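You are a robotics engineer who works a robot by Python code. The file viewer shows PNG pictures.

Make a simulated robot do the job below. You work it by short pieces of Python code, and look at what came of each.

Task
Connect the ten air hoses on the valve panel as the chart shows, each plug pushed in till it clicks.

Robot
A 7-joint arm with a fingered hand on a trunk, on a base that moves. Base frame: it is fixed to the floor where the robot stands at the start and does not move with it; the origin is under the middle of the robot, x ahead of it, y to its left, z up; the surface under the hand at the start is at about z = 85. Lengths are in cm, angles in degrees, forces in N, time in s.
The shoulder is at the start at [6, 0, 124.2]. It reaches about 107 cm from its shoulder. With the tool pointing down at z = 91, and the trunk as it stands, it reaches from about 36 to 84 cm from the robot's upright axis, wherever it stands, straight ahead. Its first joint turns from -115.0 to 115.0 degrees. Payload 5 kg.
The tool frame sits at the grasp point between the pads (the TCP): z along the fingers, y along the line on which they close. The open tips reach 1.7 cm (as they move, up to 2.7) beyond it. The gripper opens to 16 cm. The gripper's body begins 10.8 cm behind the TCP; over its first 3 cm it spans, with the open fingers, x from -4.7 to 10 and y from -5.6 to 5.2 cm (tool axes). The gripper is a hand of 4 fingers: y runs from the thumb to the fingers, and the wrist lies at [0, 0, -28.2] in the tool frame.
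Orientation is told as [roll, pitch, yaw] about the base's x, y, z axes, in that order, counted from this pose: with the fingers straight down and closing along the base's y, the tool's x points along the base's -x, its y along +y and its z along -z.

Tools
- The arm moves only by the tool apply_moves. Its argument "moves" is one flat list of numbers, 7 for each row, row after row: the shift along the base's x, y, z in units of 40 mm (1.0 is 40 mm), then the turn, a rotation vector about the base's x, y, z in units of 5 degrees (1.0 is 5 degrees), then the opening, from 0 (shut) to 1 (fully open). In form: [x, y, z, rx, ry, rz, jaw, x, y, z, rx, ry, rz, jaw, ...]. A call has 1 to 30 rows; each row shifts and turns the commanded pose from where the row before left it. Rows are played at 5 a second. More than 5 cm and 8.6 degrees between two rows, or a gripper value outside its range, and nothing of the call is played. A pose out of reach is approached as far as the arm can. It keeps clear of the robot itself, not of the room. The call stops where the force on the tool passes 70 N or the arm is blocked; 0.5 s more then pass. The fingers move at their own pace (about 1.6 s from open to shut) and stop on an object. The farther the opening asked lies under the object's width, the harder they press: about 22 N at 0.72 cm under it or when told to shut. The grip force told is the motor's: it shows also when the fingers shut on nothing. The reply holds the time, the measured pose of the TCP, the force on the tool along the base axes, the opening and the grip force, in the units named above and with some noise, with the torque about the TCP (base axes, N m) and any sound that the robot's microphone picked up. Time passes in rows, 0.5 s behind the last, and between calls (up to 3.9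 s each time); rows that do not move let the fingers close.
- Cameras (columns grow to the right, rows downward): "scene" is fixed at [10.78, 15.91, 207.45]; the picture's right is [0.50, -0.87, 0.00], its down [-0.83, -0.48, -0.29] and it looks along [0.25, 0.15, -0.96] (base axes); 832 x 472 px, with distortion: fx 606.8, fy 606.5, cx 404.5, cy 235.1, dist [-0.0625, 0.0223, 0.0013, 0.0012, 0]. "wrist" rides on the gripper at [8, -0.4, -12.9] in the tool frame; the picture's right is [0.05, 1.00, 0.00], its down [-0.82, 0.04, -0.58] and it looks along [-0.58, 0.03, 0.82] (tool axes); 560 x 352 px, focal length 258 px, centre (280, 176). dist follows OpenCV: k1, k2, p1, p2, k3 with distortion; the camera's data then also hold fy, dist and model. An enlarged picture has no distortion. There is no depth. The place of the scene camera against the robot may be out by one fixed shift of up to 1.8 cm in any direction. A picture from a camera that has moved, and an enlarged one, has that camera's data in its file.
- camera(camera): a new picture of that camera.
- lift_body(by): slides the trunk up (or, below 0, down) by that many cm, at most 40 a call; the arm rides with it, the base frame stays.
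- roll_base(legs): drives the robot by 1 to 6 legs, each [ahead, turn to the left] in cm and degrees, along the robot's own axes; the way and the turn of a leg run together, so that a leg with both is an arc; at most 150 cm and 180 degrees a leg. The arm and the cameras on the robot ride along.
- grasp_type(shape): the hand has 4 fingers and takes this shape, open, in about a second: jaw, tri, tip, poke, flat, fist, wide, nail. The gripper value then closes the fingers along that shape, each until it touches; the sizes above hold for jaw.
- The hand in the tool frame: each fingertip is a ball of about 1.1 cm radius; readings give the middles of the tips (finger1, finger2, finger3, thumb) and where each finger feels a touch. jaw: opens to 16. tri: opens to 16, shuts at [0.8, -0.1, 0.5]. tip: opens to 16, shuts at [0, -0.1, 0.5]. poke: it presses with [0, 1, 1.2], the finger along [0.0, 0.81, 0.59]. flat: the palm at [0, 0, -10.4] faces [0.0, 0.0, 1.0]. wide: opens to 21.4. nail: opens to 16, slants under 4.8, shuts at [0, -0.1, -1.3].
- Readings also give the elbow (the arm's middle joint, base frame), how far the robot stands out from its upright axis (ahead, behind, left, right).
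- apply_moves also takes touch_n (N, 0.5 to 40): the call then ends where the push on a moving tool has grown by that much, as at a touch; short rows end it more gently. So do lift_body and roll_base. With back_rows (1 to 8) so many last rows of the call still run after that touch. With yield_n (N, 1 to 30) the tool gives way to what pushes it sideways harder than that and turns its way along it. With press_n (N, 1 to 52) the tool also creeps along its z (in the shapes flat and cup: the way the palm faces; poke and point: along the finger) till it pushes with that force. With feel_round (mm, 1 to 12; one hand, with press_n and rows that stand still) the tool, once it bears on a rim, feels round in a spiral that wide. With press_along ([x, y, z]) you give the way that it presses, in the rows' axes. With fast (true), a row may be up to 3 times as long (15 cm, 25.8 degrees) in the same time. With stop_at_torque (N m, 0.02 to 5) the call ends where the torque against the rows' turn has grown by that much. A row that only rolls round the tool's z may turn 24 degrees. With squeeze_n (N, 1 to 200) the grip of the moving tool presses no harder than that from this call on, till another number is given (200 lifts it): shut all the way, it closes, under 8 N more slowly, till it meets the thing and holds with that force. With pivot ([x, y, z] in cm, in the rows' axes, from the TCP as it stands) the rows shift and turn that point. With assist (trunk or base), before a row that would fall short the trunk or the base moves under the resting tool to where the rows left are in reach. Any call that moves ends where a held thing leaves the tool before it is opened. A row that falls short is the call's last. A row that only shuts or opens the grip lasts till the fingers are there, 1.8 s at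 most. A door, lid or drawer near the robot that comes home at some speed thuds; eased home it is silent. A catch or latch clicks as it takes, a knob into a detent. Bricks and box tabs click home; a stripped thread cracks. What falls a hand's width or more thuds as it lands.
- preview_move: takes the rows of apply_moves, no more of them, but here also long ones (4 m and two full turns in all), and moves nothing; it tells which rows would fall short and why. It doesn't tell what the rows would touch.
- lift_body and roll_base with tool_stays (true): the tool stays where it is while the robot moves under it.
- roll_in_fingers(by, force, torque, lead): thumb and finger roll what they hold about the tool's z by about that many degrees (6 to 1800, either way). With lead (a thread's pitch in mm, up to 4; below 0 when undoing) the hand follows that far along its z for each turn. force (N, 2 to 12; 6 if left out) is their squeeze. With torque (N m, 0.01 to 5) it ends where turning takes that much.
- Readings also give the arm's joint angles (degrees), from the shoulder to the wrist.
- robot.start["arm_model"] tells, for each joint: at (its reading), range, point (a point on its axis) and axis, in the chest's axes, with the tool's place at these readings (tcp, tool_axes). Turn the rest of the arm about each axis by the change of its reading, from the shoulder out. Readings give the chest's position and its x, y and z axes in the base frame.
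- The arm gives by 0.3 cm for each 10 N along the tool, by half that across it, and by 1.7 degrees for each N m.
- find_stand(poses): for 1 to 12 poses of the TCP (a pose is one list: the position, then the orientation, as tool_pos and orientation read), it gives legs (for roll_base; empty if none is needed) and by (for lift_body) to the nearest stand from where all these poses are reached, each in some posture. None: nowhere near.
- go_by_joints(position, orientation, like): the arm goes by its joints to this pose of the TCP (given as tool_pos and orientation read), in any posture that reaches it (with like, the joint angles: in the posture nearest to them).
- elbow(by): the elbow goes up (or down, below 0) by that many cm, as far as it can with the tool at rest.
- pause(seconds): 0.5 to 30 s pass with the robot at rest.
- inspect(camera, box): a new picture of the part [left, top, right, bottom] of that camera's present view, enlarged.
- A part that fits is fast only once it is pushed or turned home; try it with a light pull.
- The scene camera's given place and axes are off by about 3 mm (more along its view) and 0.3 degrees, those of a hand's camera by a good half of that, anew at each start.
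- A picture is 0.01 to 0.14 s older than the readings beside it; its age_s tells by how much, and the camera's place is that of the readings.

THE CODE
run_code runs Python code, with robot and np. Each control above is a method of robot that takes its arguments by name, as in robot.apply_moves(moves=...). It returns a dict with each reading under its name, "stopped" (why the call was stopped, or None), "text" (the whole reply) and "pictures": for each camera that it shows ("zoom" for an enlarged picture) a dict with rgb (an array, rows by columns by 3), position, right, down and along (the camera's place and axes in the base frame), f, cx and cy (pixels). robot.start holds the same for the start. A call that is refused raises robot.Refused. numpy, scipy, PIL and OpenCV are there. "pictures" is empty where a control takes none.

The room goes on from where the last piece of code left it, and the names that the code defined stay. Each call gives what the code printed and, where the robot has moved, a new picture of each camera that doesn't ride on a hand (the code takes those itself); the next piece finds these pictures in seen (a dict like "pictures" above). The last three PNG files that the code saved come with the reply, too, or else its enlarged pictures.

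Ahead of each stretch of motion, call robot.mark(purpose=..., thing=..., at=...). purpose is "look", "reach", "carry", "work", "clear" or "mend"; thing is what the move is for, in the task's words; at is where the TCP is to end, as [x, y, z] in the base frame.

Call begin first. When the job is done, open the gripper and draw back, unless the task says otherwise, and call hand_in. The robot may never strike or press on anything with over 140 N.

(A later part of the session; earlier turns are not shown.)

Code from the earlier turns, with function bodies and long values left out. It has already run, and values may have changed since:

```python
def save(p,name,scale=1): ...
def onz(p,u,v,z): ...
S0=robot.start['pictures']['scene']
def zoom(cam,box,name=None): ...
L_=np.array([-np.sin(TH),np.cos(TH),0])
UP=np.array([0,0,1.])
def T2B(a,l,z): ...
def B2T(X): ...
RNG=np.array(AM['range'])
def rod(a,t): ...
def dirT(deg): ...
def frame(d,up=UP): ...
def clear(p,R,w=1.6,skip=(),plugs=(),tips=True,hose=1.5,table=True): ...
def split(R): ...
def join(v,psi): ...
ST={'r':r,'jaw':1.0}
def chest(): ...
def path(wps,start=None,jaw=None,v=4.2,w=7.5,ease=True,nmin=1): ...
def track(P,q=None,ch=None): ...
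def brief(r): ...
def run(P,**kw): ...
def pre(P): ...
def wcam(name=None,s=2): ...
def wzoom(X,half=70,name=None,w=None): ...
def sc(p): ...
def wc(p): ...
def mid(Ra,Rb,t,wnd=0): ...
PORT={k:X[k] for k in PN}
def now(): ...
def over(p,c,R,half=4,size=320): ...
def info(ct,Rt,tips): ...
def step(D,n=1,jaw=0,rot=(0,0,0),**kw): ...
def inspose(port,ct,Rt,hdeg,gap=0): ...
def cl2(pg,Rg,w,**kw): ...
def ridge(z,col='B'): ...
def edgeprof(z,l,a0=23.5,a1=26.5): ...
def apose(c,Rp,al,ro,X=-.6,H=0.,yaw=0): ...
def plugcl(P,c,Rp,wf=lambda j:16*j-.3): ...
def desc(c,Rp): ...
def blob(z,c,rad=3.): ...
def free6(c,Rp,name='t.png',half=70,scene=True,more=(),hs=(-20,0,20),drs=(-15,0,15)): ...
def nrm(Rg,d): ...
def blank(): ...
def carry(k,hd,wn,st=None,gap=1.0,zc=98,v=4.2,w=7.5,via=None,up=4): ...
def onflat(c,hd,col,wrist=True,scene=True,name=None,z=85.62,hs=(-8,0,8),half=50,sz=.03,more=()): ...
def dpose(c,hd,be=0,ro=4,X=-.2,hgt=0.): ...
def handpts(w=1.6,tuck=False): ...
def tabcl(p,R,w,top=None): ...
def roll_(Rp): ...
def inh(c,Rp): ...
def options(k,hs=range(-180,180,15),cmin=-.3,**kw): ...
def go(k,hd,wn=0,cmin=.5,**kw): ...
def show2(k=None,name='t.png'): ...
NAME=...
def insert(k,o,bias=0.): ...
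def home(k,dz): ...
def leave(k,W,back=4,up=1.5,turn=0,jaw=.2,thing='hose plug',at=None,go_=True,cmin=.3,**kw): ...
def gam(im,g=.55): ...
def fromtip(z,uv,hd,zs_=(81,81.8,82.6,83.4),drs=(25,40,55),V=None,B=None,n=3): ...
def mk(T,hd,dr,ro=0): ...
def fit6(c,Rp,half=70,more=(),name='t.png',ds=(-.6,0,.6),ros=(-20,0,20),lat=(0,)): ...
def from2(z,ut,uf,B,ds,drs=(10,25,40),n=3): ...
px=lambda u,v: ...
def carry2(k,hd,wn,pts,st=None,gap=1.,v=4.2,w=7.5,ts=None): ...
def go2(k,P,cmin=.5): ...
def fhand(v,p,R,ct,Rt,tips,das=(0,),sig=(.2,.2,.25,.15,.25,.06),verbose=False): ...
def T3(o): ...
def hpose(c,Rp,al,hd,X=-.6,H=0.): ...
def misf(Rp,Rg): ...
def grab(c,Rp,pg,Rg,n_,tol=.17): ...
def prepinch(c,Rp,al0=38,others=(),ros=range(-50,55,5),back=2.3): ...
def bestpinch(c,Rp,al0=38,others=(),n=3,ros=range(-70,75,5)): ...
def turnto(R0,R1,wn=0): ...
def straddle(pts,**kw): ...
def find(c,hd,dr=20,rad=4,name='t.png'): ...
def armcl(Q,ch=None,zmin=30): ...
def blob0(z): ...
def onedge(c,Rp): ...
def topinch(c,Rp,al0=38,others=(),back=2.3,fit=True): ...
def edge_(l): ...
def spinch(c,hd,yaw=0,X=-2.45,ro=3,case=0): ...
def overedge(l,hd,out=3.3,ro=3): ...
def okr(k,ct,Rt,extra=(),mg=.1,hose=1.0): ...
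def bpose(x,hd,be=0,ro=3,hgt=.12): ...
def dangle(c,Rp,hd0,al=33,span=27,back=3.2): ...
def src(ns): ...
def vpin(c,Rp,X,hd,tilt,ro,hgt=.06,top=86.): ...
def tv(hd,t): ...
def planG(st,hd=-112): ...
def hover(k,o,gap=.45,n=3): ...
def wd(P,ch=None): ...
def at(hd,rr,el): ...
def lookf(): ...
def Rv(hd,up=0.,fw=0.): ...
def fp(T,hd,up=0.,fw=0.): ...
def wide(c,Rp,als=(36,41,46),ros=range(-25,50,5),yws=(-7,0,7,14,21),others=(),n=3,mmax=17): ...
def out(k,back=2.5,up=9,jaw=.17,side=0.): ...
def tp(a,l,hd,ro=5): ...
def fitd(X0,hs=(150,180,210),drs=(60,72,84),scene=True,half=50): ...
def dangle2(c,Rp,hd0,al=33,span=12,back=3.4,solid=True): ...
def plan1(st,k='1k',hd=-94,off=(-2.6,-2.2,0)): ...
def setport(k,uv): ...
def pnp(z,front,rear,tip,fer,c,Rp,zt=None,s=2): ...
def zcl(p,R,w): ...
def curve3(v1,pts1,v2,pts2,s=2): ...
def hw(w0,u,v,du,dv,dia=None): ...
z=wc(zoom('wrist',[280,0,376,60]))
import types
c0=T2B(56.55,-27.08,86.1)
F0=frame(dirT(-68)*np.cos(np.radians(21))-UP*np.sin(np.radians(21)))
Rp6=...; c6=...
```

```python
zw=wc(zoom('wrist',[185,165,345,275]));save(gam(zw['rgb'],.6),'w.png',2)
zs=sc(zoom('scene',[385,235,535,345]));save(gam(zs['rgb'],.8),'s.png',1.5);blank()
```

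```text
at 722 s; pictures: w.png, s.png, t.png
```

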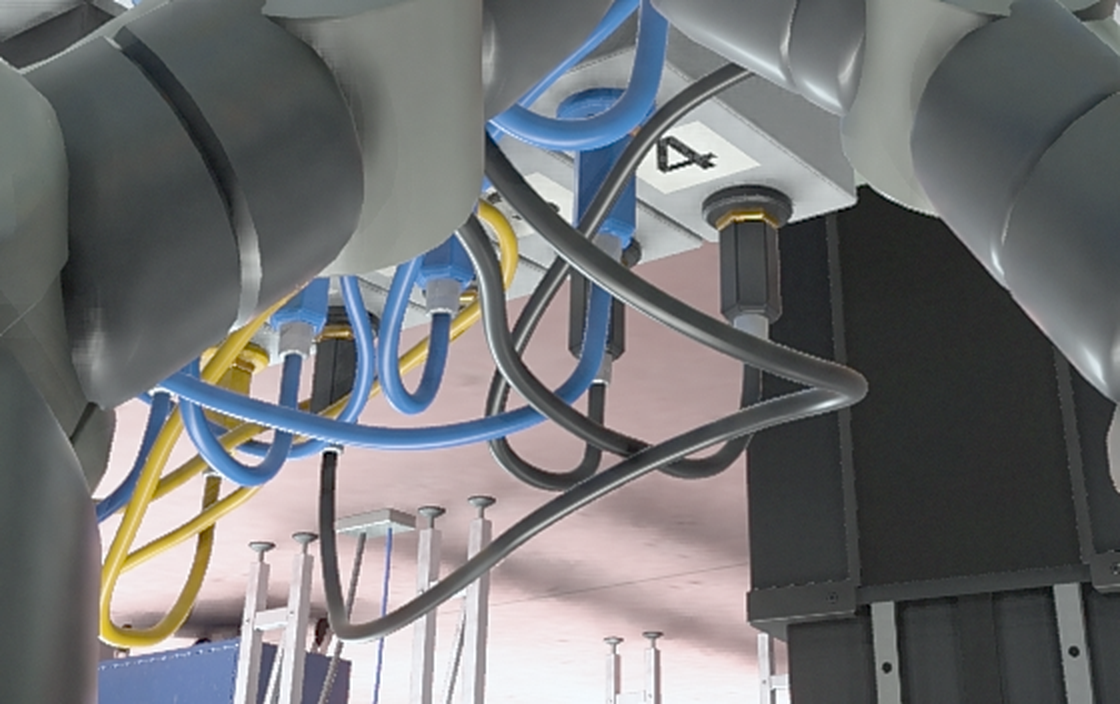

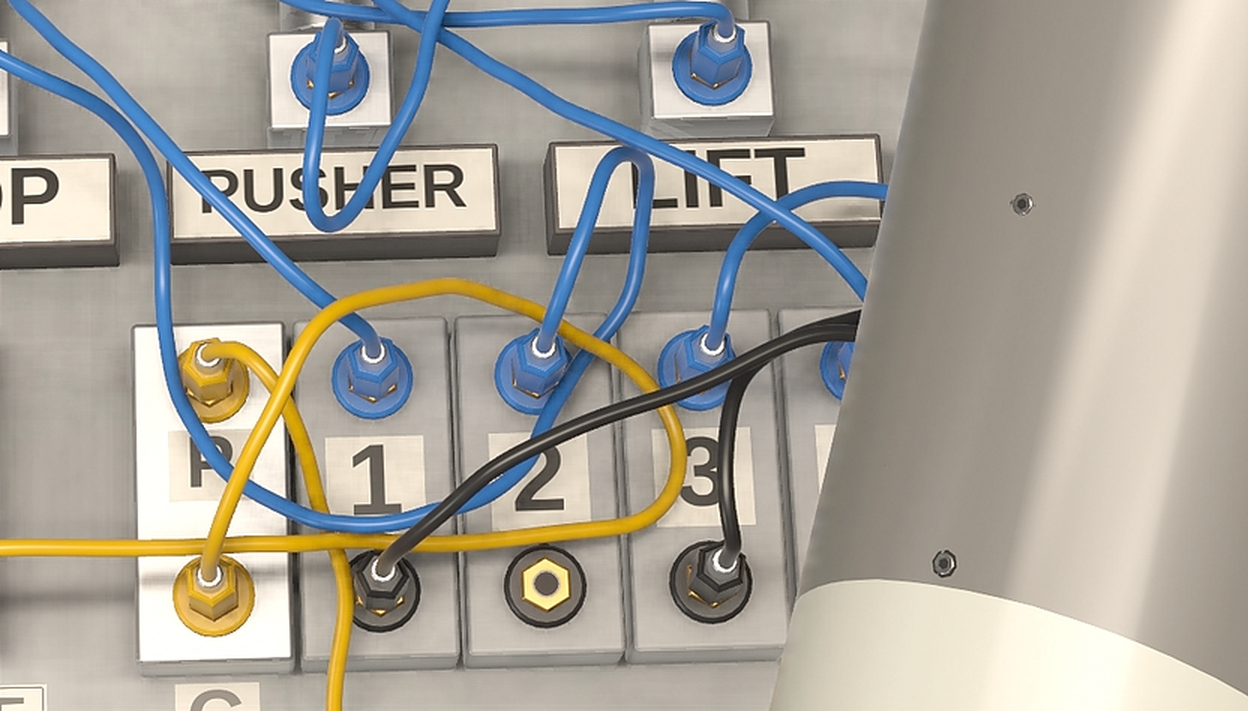

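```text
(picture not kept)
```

```python
c,Rp=c6.copy(),Rp6.copy()
def lowpinch(c,Rp,X,hd,ro,lean,w=2.2,hgt=0.):
    R=Rv(hd,ro,lean);x=c+X*Rp[:,0];p=x-R@np.array([0,-.15,.47]);dz=hgt-zcl(p,R,w)[0]
    n=frame(Rp[:,0])[:,2];return p+n*dz/n[2],R
def rel(p,R,c,Rp,w=1.6): return (Rp.T@(p+R@[0,-1.3-w/2,.4]-c)).round(2),(Rp.T@(p+R@[0,1.+w/2,.6]-c)).round(2)
pg,Rg=lowpinch(c,Rp,.1,-73,-1,19);print(B2T(pg),rel(pg,Rg,c,Rp),cl2(pg,Rg,2.3)[:3],B2T(pg+Rg@[0,-2.45,.4]),B2T(pg+Rg@[-3,11.6,-.7]))
p0,R0=now()
P=path([(T2B(57.8,-28,97),mid(R0,Rg,.6),.16),(pg+3.5*UP-.6*L_,Rg,.16),(pg+1.3*UP,Rg,.16)],jaw=0,v=3,w=8);t=pre(P);print(t,[cl2(a,b,2.5)[0][0] for a,b,j in P])
if t.startswith('every'):
    robot.mark(purpose='mend',thing='black hose plug',at=pg.tolist());run(P,)
    z=wc(wzoom(c,70));save(gam(z['rgb'],.5),'w.png',2);save(gam(over(z,c,Rp,4,330),.6),'t.png',1)
```

```text
[ 56.3  -27.01  86.99] (array([-0.09,  1.99,  0.52]), array([ 0.33, -1.89,  0.72])) [(-0.0, 'T', [-1, -3, 2]), (0.2, 'b0', [0, -2, 0]), (1.4, 'GRk', [-3, -3, -13])] [ 58.68 -26.41  86.66] [ 44.32 -27.54  86.49]
every row is in reach [3.9, 4.2, 4.9, 5.7, 6.3, 6.5, 6.3, 5.9, 4.4, 2.0, 0.9]
t 724.9 T [ 56.21 -26.81  88.32] o [-0.9, 19.0, 138.2] F [0.5, 0.1, -0.1] M [0.03, -0.01, -0.01] w 2.66 g 0.0 q [-11  67 -25 102  56   8  96] stop: None
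   | joints allow a turn about the tool's z of: [100.0, -360.0]
at 725 s; pictures: scene, w.png, t.png
```

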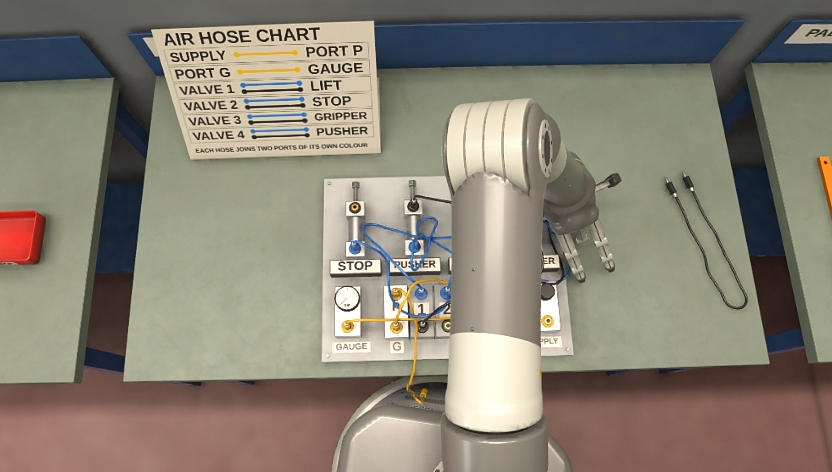

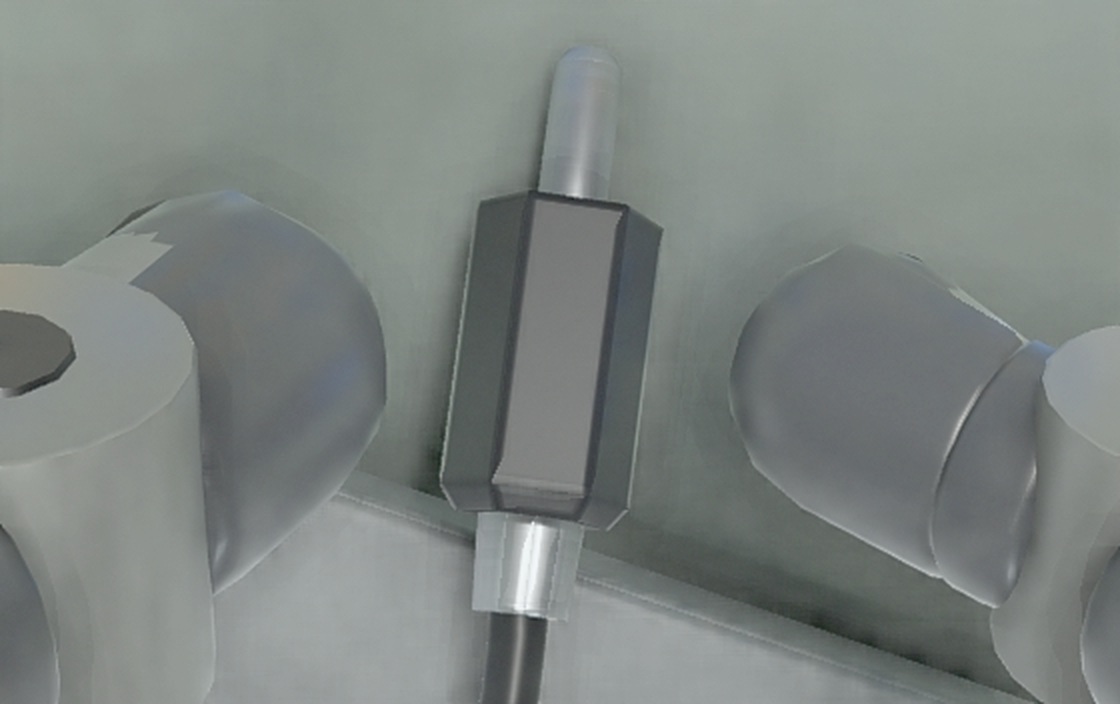

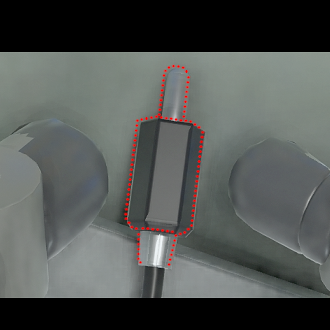

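```python
c,Rp=pnp(z,[(479,204),(530,190),(627,205),(663,229)],[(440,485),(494,471),(586,483),(629,510)],(589,43),(520,616),c,Rp,85.22);print(desc(c,Rp))
pg,Rg=lowpinch(c,Rp,.05,-73,-1,19,hgt=.06);print(rel(pg,Rg,c,Rp),cl2(pg,Rg,2.3)[:2])
robot.mark(purpose='mend',thing='black hose plug',at=(pg+3*dirT(-73)).tolist())
r=run(path([(pg,Rg,.14)],v=1.,nmin=2),touch_n=4)
if not r['stopped']:
    r=step([0,0,0],1,0,squeeze_n=3);brief(r)
    r=step(3*dirT(-75),3,0);brief(r)
    r=step([0,0,0],1,.13);brief(r)
p,R=now();z=wc(wzoom(c+2.6*dirT(-75),70));save(gam(z['rgb'],.5),'w.png',2);wcam('t.png')
```

```text
rms 2.09
[ 56.36 -26.81  86.14] hd -77 droop 21 roll 2
(array([-0.16,  1.96,  0.48]), array([ 0.3 , -1.92,  0.54])) [(0.1, 'T', [-1, -3, 2]), (0.2, 'b0', [0, -2, 0])]
t 725.9 T [ 56.43 -26.81  86.97] o [-1.1, 19.1, 138.2] F [-0.3, 0.6, 1.1] M [0.02, 0.01, 0.01] w 2.03 g 0.1 q [-10  68 -24 101  57   7  96] stop: None
   | touch: [-, -, -, [-0.79, -2.66, 1.8]]
   | joints allow a turn about the tool's z of: [100.0, -360.0]
t 727.0 T [ 56.41 -26.83  86.98] o [-1.1, 19.1, 138.2] F [0.2, -0.1, 1.3] M [0.06, -0.03, -0.01] w 0.83 g 3.4 q [-10  68 -24 101  57   7  96] stop: None
   | mean force: [0.21, 0.46, 2.15]
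   | touch: [-, [-0.19, 0.78, 0.92], -, [-0.54, -1.12, 1.2]]
   | joints allow a turn about the tool's z of: [100.0, -360.0]
t 728.0 T [ 57.07 -29.57  86.98] o [-0.8, 19.0, 138.3] F [-0.1, 0.4, 0.3] M [0.01, 0.0, 0.01] w 0.83 g 3.2 q [ -8  70 -26  98  55  10  95] stop: None
   | touch: [-, [-0.2, 0.78, 0.89], -, [-0.35, -0.95, 0.92]]
   | joints allow a turn about the tool's z of: [100.0, -360.0]
t 729.5 T [ 57.07 -29.56  86.97] o [-0.9, 19.0, 138.3] F [-0.1, 0.1, 0.6] M [-0.03, -0.01, 0.0] w 2.01 g 0.1 q [ -8  70 -26  98  55  10  95] stop: None
   | mean force: [-0.03, -0.1, 0.37]
   | joints allow a turn about the tool's z of: [100.0, -360.0]
at 729 s; pictures: scene, w.png, t.png
```

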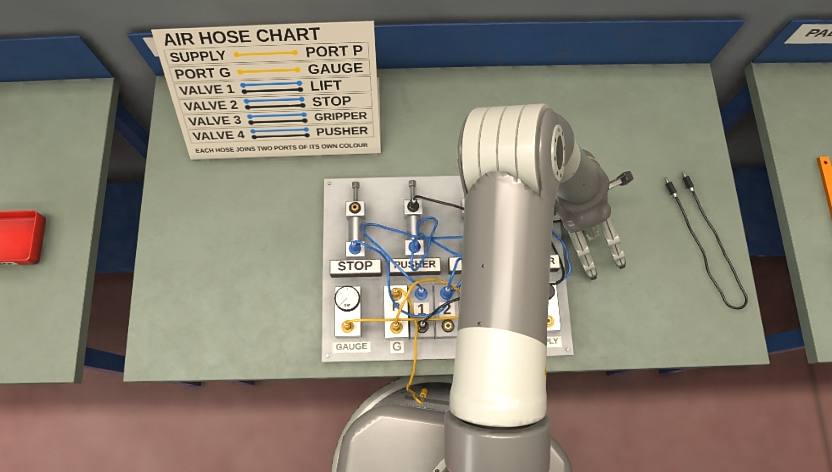

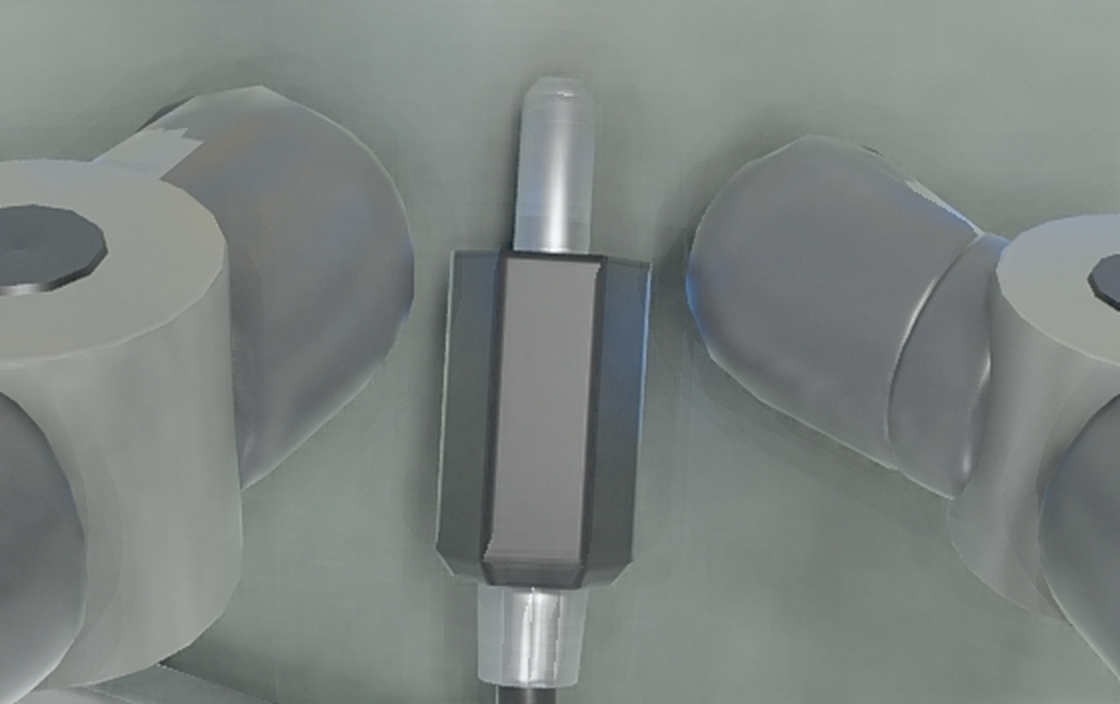

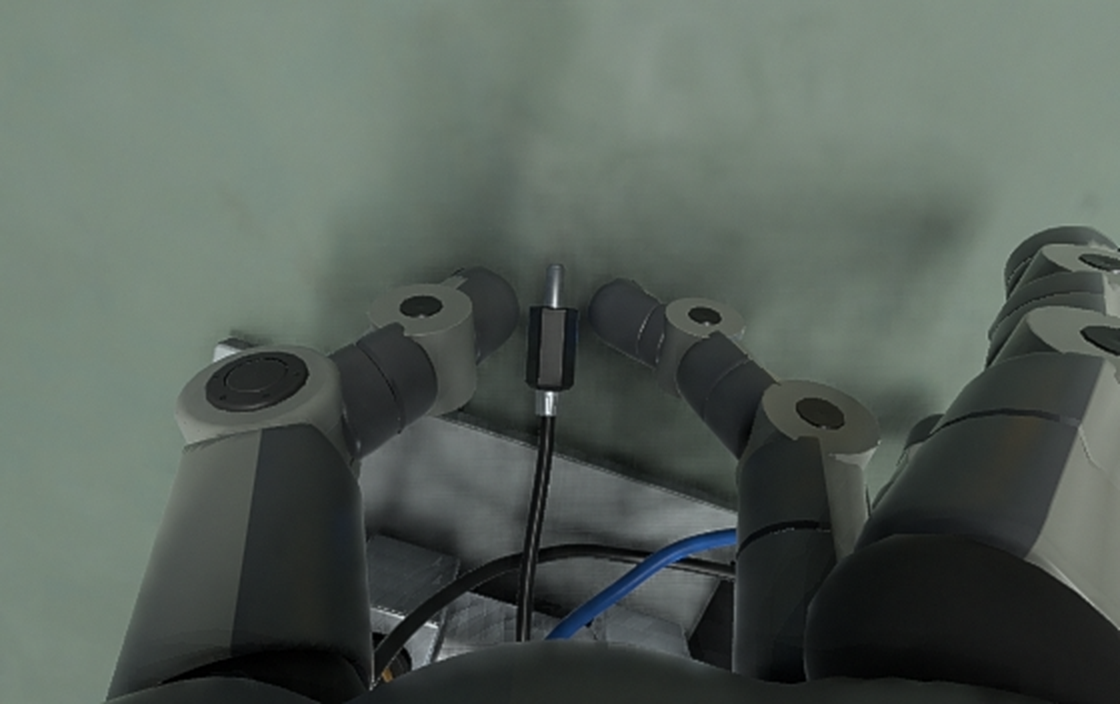

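```python
for zt in (None,85.22):
    c7,Rp7=pnp(z,[(453,250),(505,252),(604,256),(653,263)],[(436,548),(485,558),(583,563),(633,561)],(559,75),(528,684),c+2*dirT(-75),Rp,zt)
    print(desc(c7,Rp7),rel(p,R,c7,Rp7))
```

```text
rms 1.3
[ 56.85 -28.81  86.06] hd -73 droop 14 roll 0 (array([1.06, 2.  , 0.92]), array([ 1.22, -1.9 ,  0.73]))
rms 1.5
[ 56.84 -28.78  85.96] hd -73 droop 15 roll 0 (array([1.05, 2.  , 1.04]), array([ 1.21, -1.9 ,  0.86]))
at 729 s; pictures: none, as the robot has not moved
```

```python
c,Rp=c7.copy(),Rp7.copy()
for lean,ro in ((19,-1),(23,0),(27,1)):
  for X in (-1.9,-2.1):
    pg,Rg=lowpinch(c,Rp,X,-73,ro,lean,hgt=0.0);a_,b_=rel(pg,Rg,c,Rp,.8)
    print(lean,X,a_,b_,cl2(pg,Rg,2.0)[:3],B2T(pg+Rg@[-3,11.3,-.5]),okr('LIk',Rg.T@(c-pg),Rg.T@Rp))
blank()
```

```text
19 -1.9 [-1.96  1.55  0.19] [-1.8  -1.55  0.01] [(0.0, 'T', [-1, -2, 2]), (0.2, 'b0', [0, -2, 0]), (1.4, 'b21', [-3, 10, -5])] [ 44.46 -27.45  86.31] -155..-155 -90..-70 -5..30 75..110
19 -2.1 [-2.16  1.55  0.14] [-2.   -1.55 -0.04] [(0.0, 'T', [-1, -2, 2]), (0.0, 'b0', [0, -2, 0]), (1.2, 'b21', [-3, 10, -5])] [ 44.4  -27.25  86.31] -175..-175 -155..-150 -90..-65 -5..30 75..115
23 -1.9 [-1.95  1.55  0.22] [-1.81 -1.55  0.09] [(0.0, 'T', [-1, -2, 2]), (0.2, 'b0', [0, -2, 0]), (0.9, 'GRk', [-3, -3, -13])] [ 44.46 -27.41  86.33] -175..-175 -155..-145 -90..-55 -5..35 70..115
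23 -2.1 [-2.15  1.55  0.16] [-2.01 -1.55  0.02] [(-0.0, 'T', [-1, -2, 2]), (0.0, 'b0', [0, -2, 0]), (0.9, 'GRk', [-3, -3, -13])] [ 44.4  -27.2   86.32] -175..-175 -155..-145 -90..-55 -5..35 70..115
27 -1.9 [-1.94  1.55  0.23] [-1.82 -1.55  0.14] [(-0.0, 'T', [-1, -2, 2]), (0.2, 'b0', [0, -2, 0]), (0.3, 'GRb', [-3, 3, -13])] [ 44.46 -27.35  86.32] -180..-165 -155..-140 -90..-85 -75..-55 -5..35 70..120 130..130 175..175
27 -2.1 [-2.14  1.55  0.17] [-2.02 -1.55  0.09] [(-0.0, 'T', [-1, -2, 2]), (0.0, 'b0', [0, -2, 0]), (0.1, 'GRb', [-3, 3, -11])] [ 44.4  -27.15  86.32] -180..-165 -155..-140 -90..-55 -5..35 70..130 175..175
at 729 s; pictures: t.png
```

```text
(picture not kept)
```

```python
pg,Rg=lowpinch(c,Rp,-2.03,-73,-.5,22,hgt=-.02)
robot.mark(purpose='reach',thing='black hose plug',at=pg.tolist())
P=path([(pg+.5*dirT(-73)+.12*UP,Rg,.125),(pg,Rg,.10)],v=1.2,w=4,nmin=4);r=run(P)
r=step([0,0,0],1,0,squeeze_n=8);brief(r);print(r['fingertips'])
p,R=now();z=wc(wzoom(c,75));save(gam(z['rgb'],.5),'w.png',2);save(gam(over(z,c,Rp,4,330),.6),'t.png',1)
```

```text
t 730.7 T [ 56.   -26.57  86.96] o [-0.4, 21.9, 138.4] F [1.1, -1.5, 1.1] M [-0.01, -0.01, -0.01] w 1.56 g 0.2 q [-13  69 -25 102  59   4  98] stop: None
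   | touch: [-, -, -, [-0.98, -2.38, 0.91]]
   | joints allow a turn about the tool's z of: [100.0, -360.0]
t 731.6 T [ 56.   -26.51  86.99] o [-0.5, 21.8, 138.4] F [1.0, 0.6, 1.7] M [0.03, -0.03, 0.0] w 0.45 g 8.4 q [-12  69 -25 102  59   4  98] stop: None
   | mean force: [0.37, 0.09, 1.52]
   | touch: [-, [0.21, 0.59, 0.61], -, [-0.18, -0.96, 1.11]]
   | joints allow a turn about the tool's z of: [100.0, -360.0]
[[3.05, 12.1, -1.12], [0.0, 1.3, 0.63], [-3.03, 12.07, -1.22], [0.03, -1.51, 0.37]]
at 732 s; pictures: scene, w.png, t.png
```

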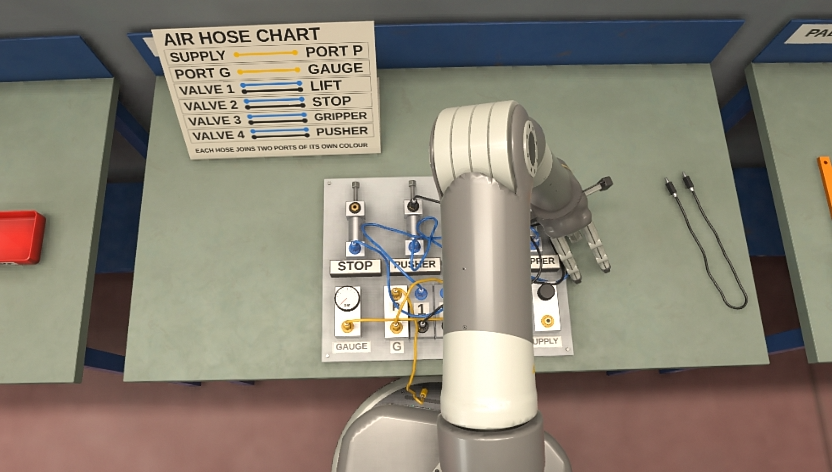

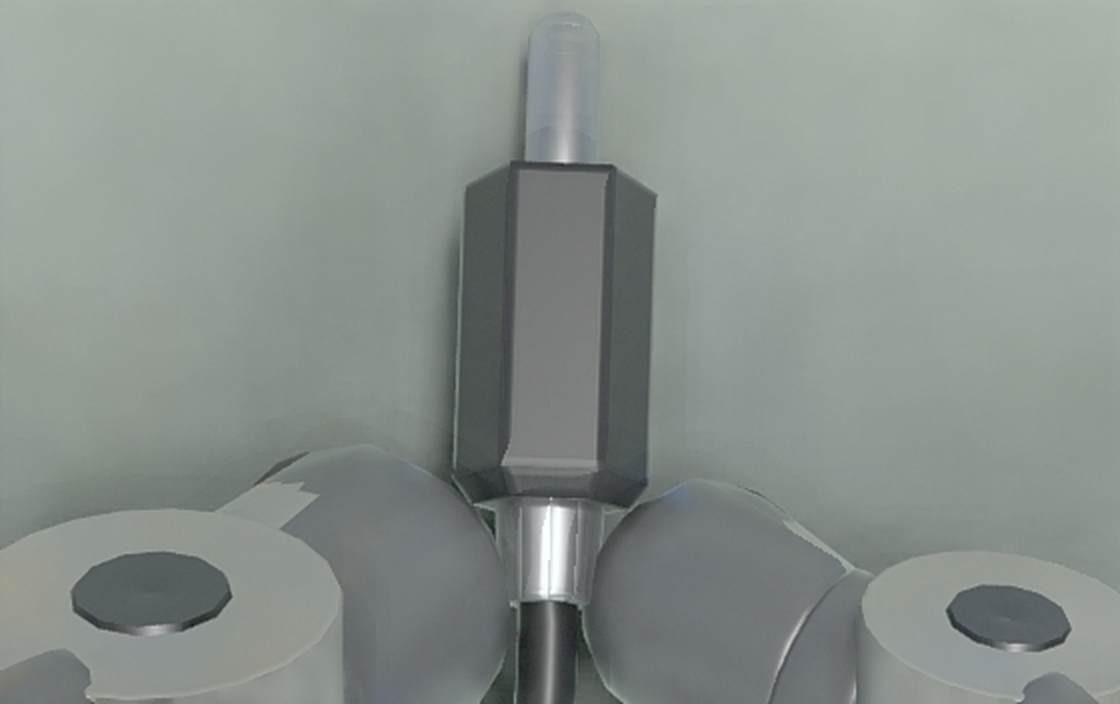

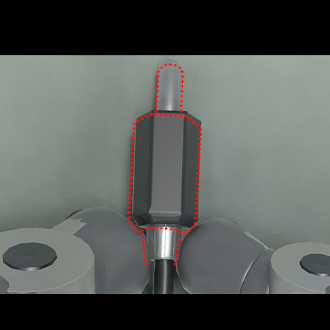

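```python
c8,Rp8=pnp(z,[(467,186),(512,162),(614,165),(658,195)],[(453,476),(505,458),(600,461),(649,483)],(565,11),(549,602),c,Rp,None)
print(desc(c8,Rp8),rel(p,R,c8,Rp8,.5));ST['ct'],ST['Rt']=R.T@(c8-p),R.T@Rp8;print(info(ST['ct'],ST['Rt'],ST['r']['fingertips']))
robot.mark(purpose='carry',thing='hose plug to port '+NAME['LIk'],at=(PORT['LIk']+4*UP).tolist())
va,qa=split(R)
P=path([(p+2*UP,R,0),(p+5*UP+.8*L_,join(va*.35,qa+4),0)],jaw=0,v=2.5,w=6);r=run(P);print(r['fingertips'])
p,R=now();z=wc(wzoom(p+R@ST['ct'],75));save(gam(z['rgb'],.5),'w.png',2);save(gam(over(z,p+R@ST['ct'],R@ST['Rt'],4,330),.6),'t.png',1)
```

```text
rms 1.44
[ 56.82 -28.91  85.89] hd -72 droop 13 roll -0 (array([-2.27,  1.47,  0.36]), array([-2.19, -1.33,  0.15]))
c [ 1.68 -0.1   1.99] alpha 55.0 side -0.6 pinch X -2.22 H 0.26
t 733.1 T [ 55.96 -25.7   92.11] o [0.3, 8.1, 142.4] F [-0.2, -0.5, -1.2] M [-0.01, -0.02, 0.0] w 0.29 g 3.8 q [-10  63 -29 100  46  28  89] stop: None
   | touch: [-, [0.21, 0.51, 0.71], -, [0.09, -0.38, 0.53]]
   | joints allow a turn about the tool's z of: [100.0, -350.0]
[[3.0, 10.04, 0.11], [0.0, 1.3, 0.63], [-3.0, 10.59, -0.13], [0.03, -1.51, 0.37]]
at 733 s; pictures: scene, w.png, t.png
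```

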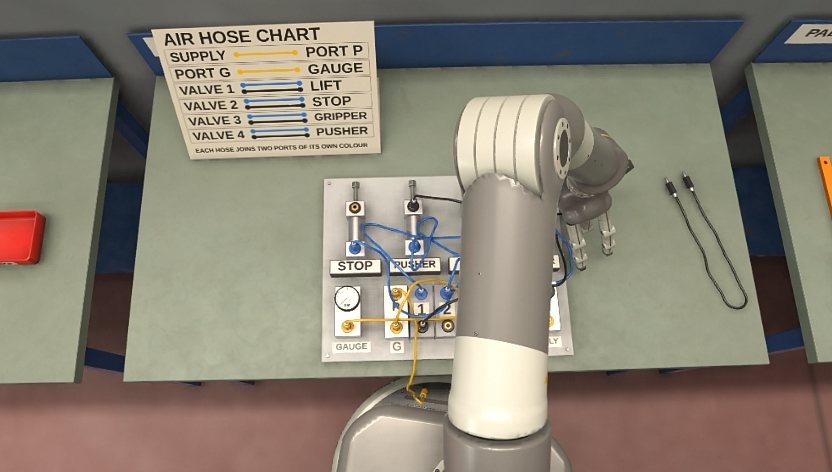

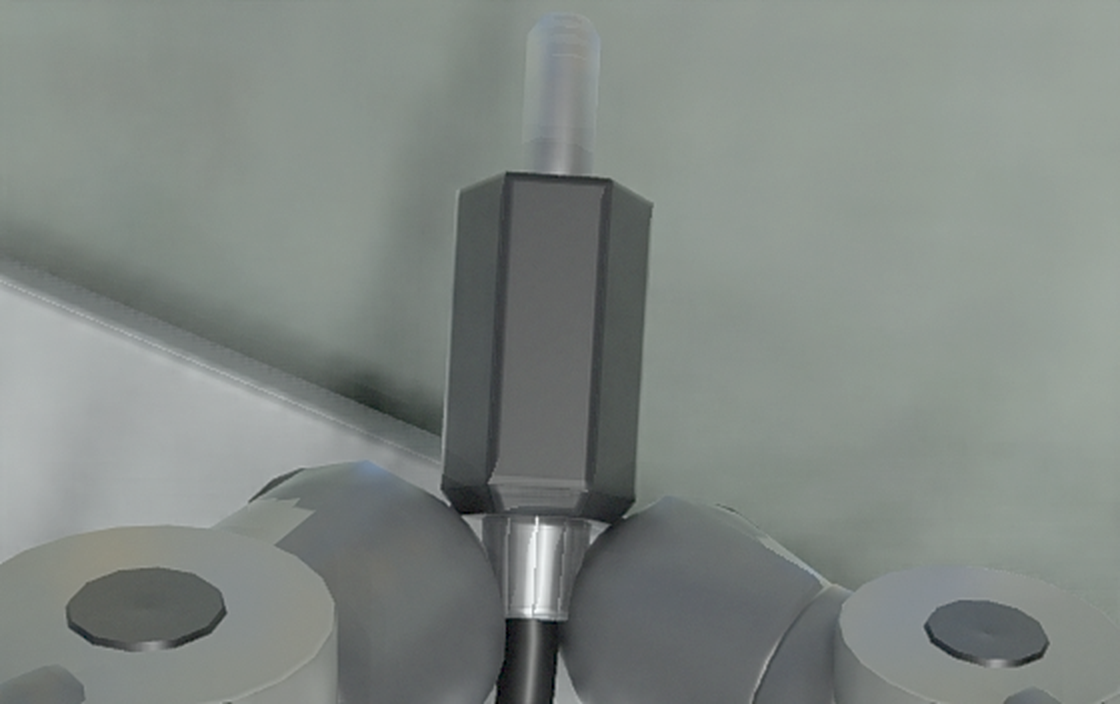

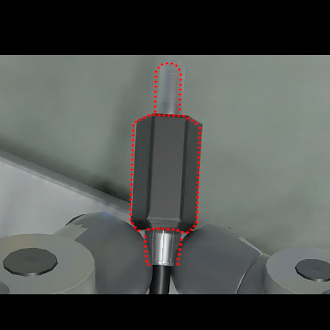

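```python
c9,Rp9=pnp(z,[(458,192),(506,172),(611,178),(653,204)],[(441,487),(491,478),(588,481),(636,500)],(565,12),(536,618),p+R@ST['ct'],R@ST['Rt'],None)
print(desc(c9,Rp9),rel(p,R,c9,Rp9,.35));print(info(R.T@(c9-p),R.T@Rp9,ST['r']['fingertips']))
print(ST['r']['text'])
```

```text
rms 1.4
[ 56.8  -27.67  90.52] hd -70 droop 24 roll -1 (array([-2.27,  1.39,  0.28]), array([-2.14, -1.26,  0.07]))
c [ 1.79 -0.06  1.8 ] alpha 58.4 side 0.6 pinch X -2.19 H 0.18
time_s: 733.1
tool_pos: [61.17, 7.11, 92.11]
orientation: [0.3, 8.1, 142.4]
force: [-0.2, -0.5, -1.2]
wrist_torque: [-0.01, -0.02, 0.0]
width: 0.29
finger_force: 3.8
shape: tip
fingertips: [[3.0, 10.04, 0.11], [0.0, 1.3, 0.63], [-3.0, 10.59, -0.13], [0.03, -1.51, 0.37]]
touch: [-, [0.21, 0.51, 0.71], -, [0.09, -0.38, 0.53]]
joint angles: [-9.5, 63.1, -29.1, 100.5, 45.7, 27.7, 89.4]
elbow: [37.46, 19.27, 152.24]
joints allow a turn about the tool's z of: [100.0, -350.0]
trunk travel left (down, up): [-98.5, 0.5]
robot x, y, heading: [0.11, 0.12, 21.8]
stands out: [66.0, 30.2, 34.5, 34.5]
chest position: [0.03, -0.03, 137.74]
chest axes: [[0.9279, 0.373, 0.0], [-0.373, 0.9279, -0.0002], [0.0, 0.0002, 1.0]]
at 733 s; pictures: none, as the robot has not moved
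```

```python
ST['ct'],ST['Rt']=R.T@(c9-p),R.T@Rp9;ct,Rt=ST['ct'],ST['Rt']
va,qa=split(R)
W=[(T2B(57,-25,98.5),join(tv(-60,12),qa+12),0),(T2B(59.5,-21,104),join(tv(-30,38),qa+40),0)]
P=path(W,jaw=0,v=3,w=7);print(pre(P),wd(P),[cl2(a,b,1.3)[0][0] for a,b,j in P])
r=run(P,squeeze_n=18);print(r['fingertips'])
p,R=now();z=wc(wzoom(p+R@(ct+.3*Rt[:,0]),80));save(gam(z['rgb'],.5),'w.png',2);wcam('t.png')
```

```text
every row is in reach [56, 57, 58, 60, 63, 65, 67, 70, 72, 74, 75] [2.8, 3.6, 4.1, 4.5, 4.4, 4.7, 5.3, 5.9, 6.4, 6.9, 7.2]
t 735.6 T [ 59.63 -20.92 103.88] o [-0.7, -37.8, -177.0] F [0.2, 0.6, -0.4] M [-0.03, -0.02, -0.01] w 0.22 g 17.6 q [  5  78 -21  44 -20 122  45] stop: None
   | touch: [-, [0.09, 0.44, 0.63], -, [0.12, -0.31, 0.52]]
   | joints allow a turn about the tool's z of: [170.0, -230.0]
[[3.06, 9.51, 0.47], [-0.03, 1.15, 0.59], [-2.97, 9.44, 0.42], [-0.1, -1.4, 0.39]]
at 736 s; pictures: scene, w.png, t.png
```

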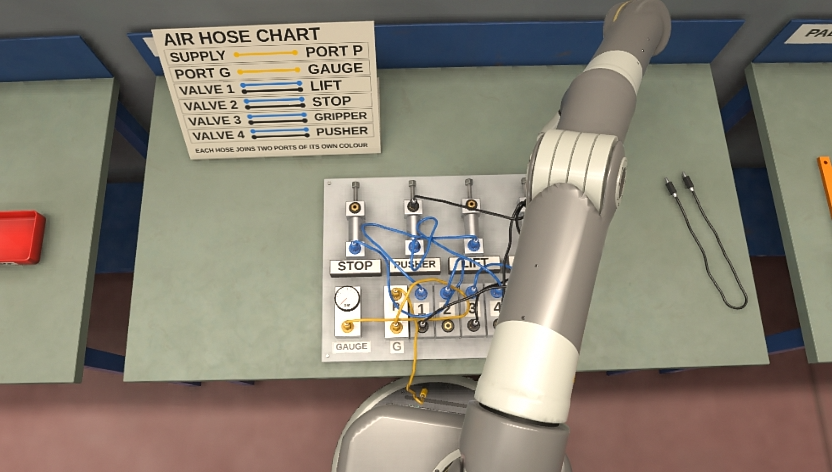

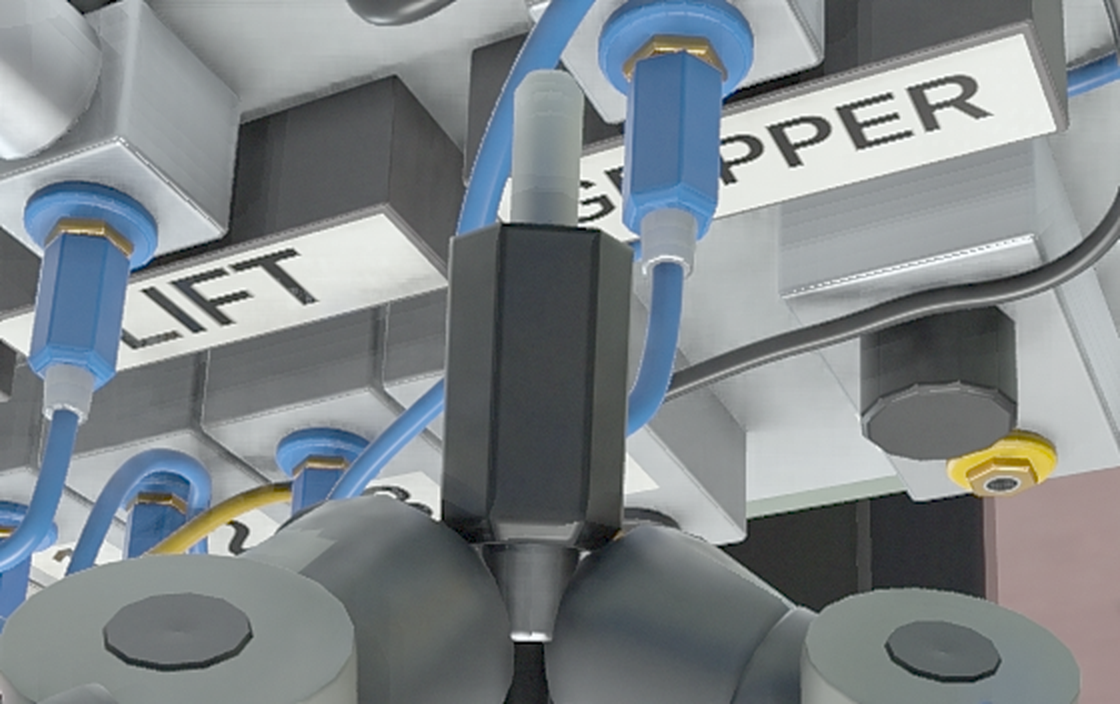

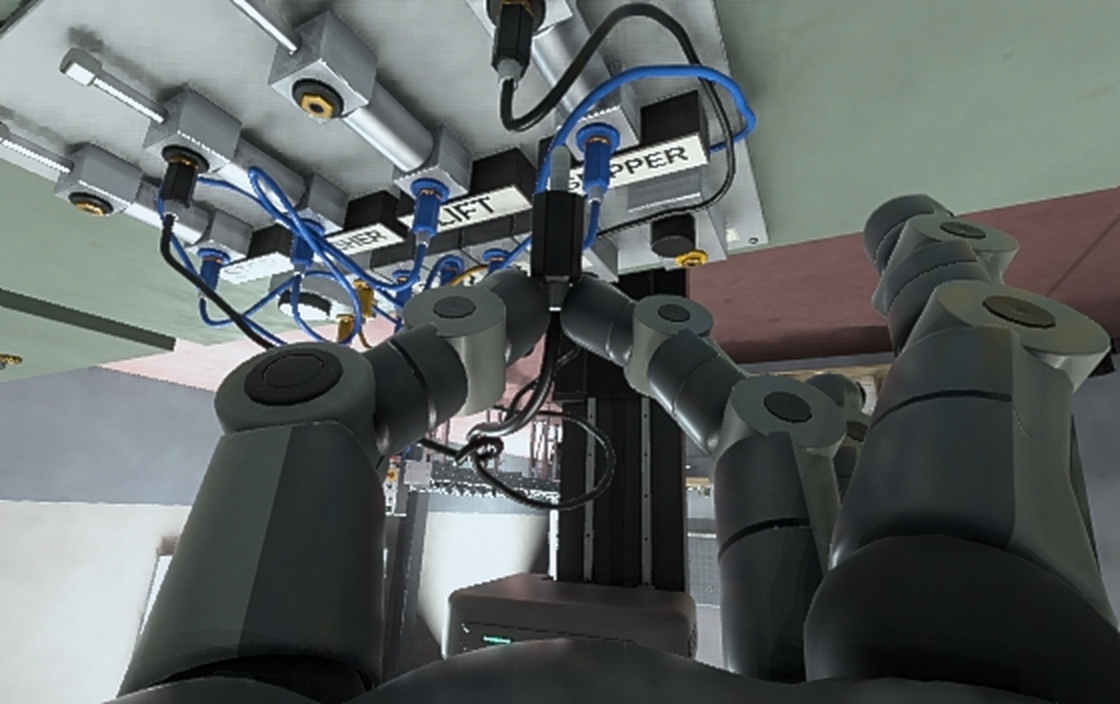

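```python
c9,Rp9=pnp(z,[(450,238),(502,224),(599,229),(634,251)],[(442,513),(491,519),(582,523),(623,524)],(550,69),(531,641),p+R@ST['ct'],R@ST['Rt'],None)
print(desc(c9,Rp9),rel(p,R,c9,Rp9,.25));ct,Rt=R.T@(c9-p),R.T@Rp9;ST['ct'],ST['Rt']=ct,Rt;print(info(ct,Rt,ST['r']['fingertips']))
print(RNG,okr('LIk',ct,Rt))
ch=chest();print(ch)
for hd in (10,20,30,80,95):
  for dz in (0,-10,-18):
    ch2=np.array(ch,float);ch2[2]+=dz;pi,Ri=inspose('LIk',ct,Rt,hd,-1.5)
    P=path([(pi+10*UP,mid(R,Ri,.9),0),(pi,Ri,0)],jaw=0);Q,e,m=track(P,ch=ch2);print(hd,dz,wd(P,ch2)[-1],round(e,1),m.round(),Q[-1].round())
blank()
```

```text
rms 1.11
[ 60.03 -21.15 101.39] hd -27 droop 65 roll 5 (array([-2.2 ,  1.36,  0.34]), array([-2.13, -1.19,  0.28]))
c [ 1.78 -0.09  1.78] alpha 62.6 side -0.4 pinch X -2.23 H 0.29
[[-112.  112.]
 [ -18.  155.]
 [-147.  147.]
 [   2.  147.]
 [-164.  164.]
 [-164.  164.]
 [-172.  172.]] -155..-155 -85..-80 -5..30 75..100
(0.03, -0.04, 137.74, np.float64(21.893971246720692))
10 0 84 5.5 [101.  53. 128.  12.  90.   1. 127.] [-11. 100.  -0.  21. -65. 143.  24.]
10 -10 81 2.5 [ 99.  65. 127.  26.  91.   1. 133.] [-13.  90. -13.  28. -73. 163.   2.]
10 -18 79 2.8 [ 94.  76. 124.  37.  89.   1. 142.] [-14.  79. -15.  39. -73. 163.   0.]
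20 0 83 4.8 [ 97.  52. 128.  11.  89.   1. 127.] [-15. 101.  -7.  20. -65. 143.  16.]
20 -10 80 1.7 [ 93.  63. 126.  25.  90.   1. 133.] [-17.  92. -21.  27. -73. 163.  -6.]
20 -18 78 1.8 [ 90.  73. 122.  36.  90.   1. 141.] [-20.  82. -24.  38. -73. 163. -10.]
30 0 82 3.1 [ 93.  50. 124.  10.  89.   1. 126.] [-19. 103. -15.  18. -66. 144.   8.]
30 -10 79 0.5 [ 90.  61. 120.  23.  89.   1. 132.] [-21.  94. -27.  25. -74. 163. -14.]
30 -18 77 0.3 [ 85.  71. 114.  34.  88.   1. 139.] [-24.  84. -29.  36. -75. 163. -18.]
80 0 68 0.0 [ 77.  73. 128.  46.  93.  47. 116.] [-35.  82.  -9.  70. -69.  89.  36.]
80 -10 65 0.0 [ 77.  66. 127.  50.  93.  38. 122.] [-35.  69.  -9.  81. -70.  90.  33.]
80 -18 62 0.0 [ 76.  59. 127.  49.  92.  27. 128.] [-36.  59. -11.  86. -72.  93.  28.]
95 0 63 0.0 [ 74.  70. 128.  46.  85.  48. 111.] [-38.  77.  -8.  85. -79.  76.  47.]
95 -10 59 0.0 [ 74.  60. 127.  47.  85.  38. 120.] [-38.  64.  -8.  95. -79.  78.  43.]
95 -18 56 0.0 [ 74.  52. 127.  45.  83.  27. 126.] [-38.  54.  -8. 100. -81.  82.  38.]
at 736 s; pictures: t.png
```

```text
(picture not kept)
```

```python
s_=sc(S0);BL=onz(s_,380/2,318/2,85.);BR=onz(s_,762/2,305/2,85.);wdt=np.linalg.norm(BL-BR)
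zt=min(np.arange(90,130,.2),key=lambda zz:abs(np.linalg.norm(onz(s_,303/2,59/2,zz)-onz(s_,748/2,42/2,zz))-wdt))
TL,TR=onz(s_,303/2,59/2,zt),onz(s_,748/2,42/2,zt);print(B2T(BL),B2T(BR),B2T(TL),B2T(TR))
CH=np.array([BR*(1-u)*(1-v)+BL*u*(1-v)+TR*(1-u)*v+TL*u*v for u in np.linspace(0,1,45) for v in np.linspace(0,1,35)])
def chartcl(p,R,q=None,ch=None):
    H=handpts(1.);X=p+H[:,:3]@R.T;d=(np.linalg.norm(X[:,None]-CH[None],axis=2).min(1)-H[:,3]).min();W_=p-28.2*R[:,2]
    return round(float(d),1),round(float(np.linalg.norm(CH-W_,axis=1).min()),1)
Rt2=rod(np.array([0,1.,0]),np.radians(2.))@Rt;ct2=np.array([0,-.15,.47])+2.23*Rt2[:,0]+(ct-np.array([0,-.15,.47])-2.23*Rt[:,0]);print(info(ct2,Rt2,ST['r']['fingertips']))
for hd in (30,35,40,45,50,55,60,65,70,75):
    pi,Ri=inspose('LIk',ct2,Rt2,hd,-1.5);o=[]
    for dz in (0,-10,-18):
        ch2=np.array(ch,float);ch2[2]+=dz;P=path([(pi+10*UP,mid(R,Ri,.9),0),(pi,Ri,0)],jaw=0);Q,e,m=track(P,ch=ch2);o.append((round(float(e),1),int(m.min())))
    print(hd,o,chartcl(pi,Ri),[x for x in clear(pi,Ri,2.,skip=['LIk'],hose=2.5) if x[1]!='chart'][:2])
```

```text
[72.6  55.46 85.  ] [73.07 12.78 85.  ] [ 88.14  55.56 110.8 ] [ 88.54  12.92 110.8 ]
c [ 1.81 -0.09  1.71] alpha 64.6 side -0.4 pinch X -2.22 H 0.29
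30 [(4.1, 1), (1.0, 1), (0.7, 1)] (1.9, 6.8) [(2.4, 'PUk', [0, -6, -6]), (2.8, 'box19', [1, -2, 2])]
35 [(2.9, 1), (0.2, 1), (0.0, 3)] (1.0, 5.9) [(2.0, 'PUk', [0, -6, -6]), (2.8, 'box19', [1, -2, 2])]
40 [(1.4, 6), (0.0, 16), (0.0, 15)] (1.1, 6.0) [(1.7, 'PUk', [0, -6, -6]), (2.8, 'box19', [1, -2, 2])]
45 [(0.7, 9), (0.0, 28), (0.0, 23)] (2.0, 6.9) [(1.5, 'PUk', [0, -5, -7]), (2.9, 'box19', [1, -2, 2])]
50 [(0.0, 16), (0.0, 36), (0.0, 24)] (3.4, 8.3) [(1.2, 'PUk', [0, -5, -7]), (2.9, 'box19', [1, -2, 2])]
55 [(0.0, 31), (0.0, 36), (0.0, 24)] (4.9, 9.9) [(1.0, 'PUk', [0, -4, -8]), (2.6, 'box15', [9, 0, -14])]
60 [(0.0, 40), (0.0, 36), (0.0, 25)] (6.5, 11.5) [(0.7, 'PUk', [0, -4, -8]), (2.2, 'box15', [9, 0, -14])]
65 [(0.0, 45), (0.0, 37), (0.0, 25)] (8.3, 13.2) [(0.4, 'PUk', [3, -3, -13]), (2.2, 'box15', [9, 0, -14])]
70 [(0.0, 45), (0.0, 37), (0.0, 26)] (9.3, 15.0) [(-0.5, 'PUk', [3, -3, -13]), (2.5, 'box15', [9, 0, -14])]
75 [(0.0, 45), (0.0, 37), (0.0, 26)] (10.4, 16.9) [(-1.1, 'PUk', [3, -3, -13]), (2.3, 'box14', [9, 0, -14])]
at 736 s; pictures: none, as the robot has not moved
```

```python
ST['ct'],ST['Rt']=ct2,Rt2
P=carry2('LIk',57,0,[(61,-14,104),(60.3,-8,101.5)],gap=1.2,v=3.5,w=8,ts=[.4,.82,.98])
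print(len(P),pre(P),wd(P));print([chartcl(a,b)[0] for a,b,j in P]);print([[x for x in cl2(a,b,1.) if x[1]!='chart'][0][0] for a,b,j in P]);print(track(P)[1:])
```

```text
15 every row is in reach [75, 75, 74, 73, 73, 72, 72, 72, 72, 72, 72, 73, 73, 75, 75]
[34.4, 33.4, 31.6, 30.0, 28.3, 25.4, 22.4, 19.5, 16.8, 14.1, 11.8, 10.3, 9.5, 7.9, 7.0]
[7.0, 7.0, 7.1, 7.3, 7.4, 7.6, 7.9, 8.1, 8.3, 8.5, 8.8, 8.4, 7.3, 4.8, 3.5]
(np.float64(0.012780794082921612), array([ 81.22,  63.1 , 127.95,  41.99, 102.03,  44.9 , 124.67]))
at 736 s; pictures: scene
```

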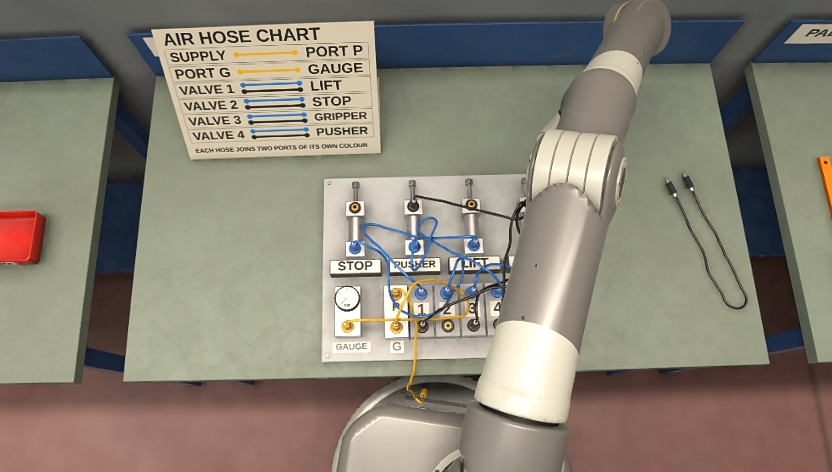

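```python
robot.mark(purpose='carry',thing='hose plug to port '+NAME['LIk'],at=P[-1][0].tolist());r=run(P);print(r['fingertips'])
p,R=now();ct,Rt=ST['ct'],ST['Rt'];z=wc(wzoom(p+R@(ct+1.3*Rt[:,0]),95));save(gam(z['rgb'],.6),'w.png',2);wcam('t.png')
```

```text
t 738.9 T [59.2  -5.36 96.29] o [1.2, -64.9, -93.2] F [1.4, 0.2, 0.0] M [0.01, -0.02, 0.0] w 0.27 g 18.2 q [-34  93 -25  45 -54 117  13] stop: None
   | touch: [-, [0.14, 0.41, 0.56], -, [0.09, -0.48, 0.49]]
   | joints allow a turn about the tool's z of: [170.0, -190.0]
[[3.06, 9.51, 0.47], [-0.03, 1.15, 0.59], [-2.97, 9.44, 0.42], [-0.1, -1.4, 0.39]]
at 739 s; pictures: scene, w.png, t.png
```

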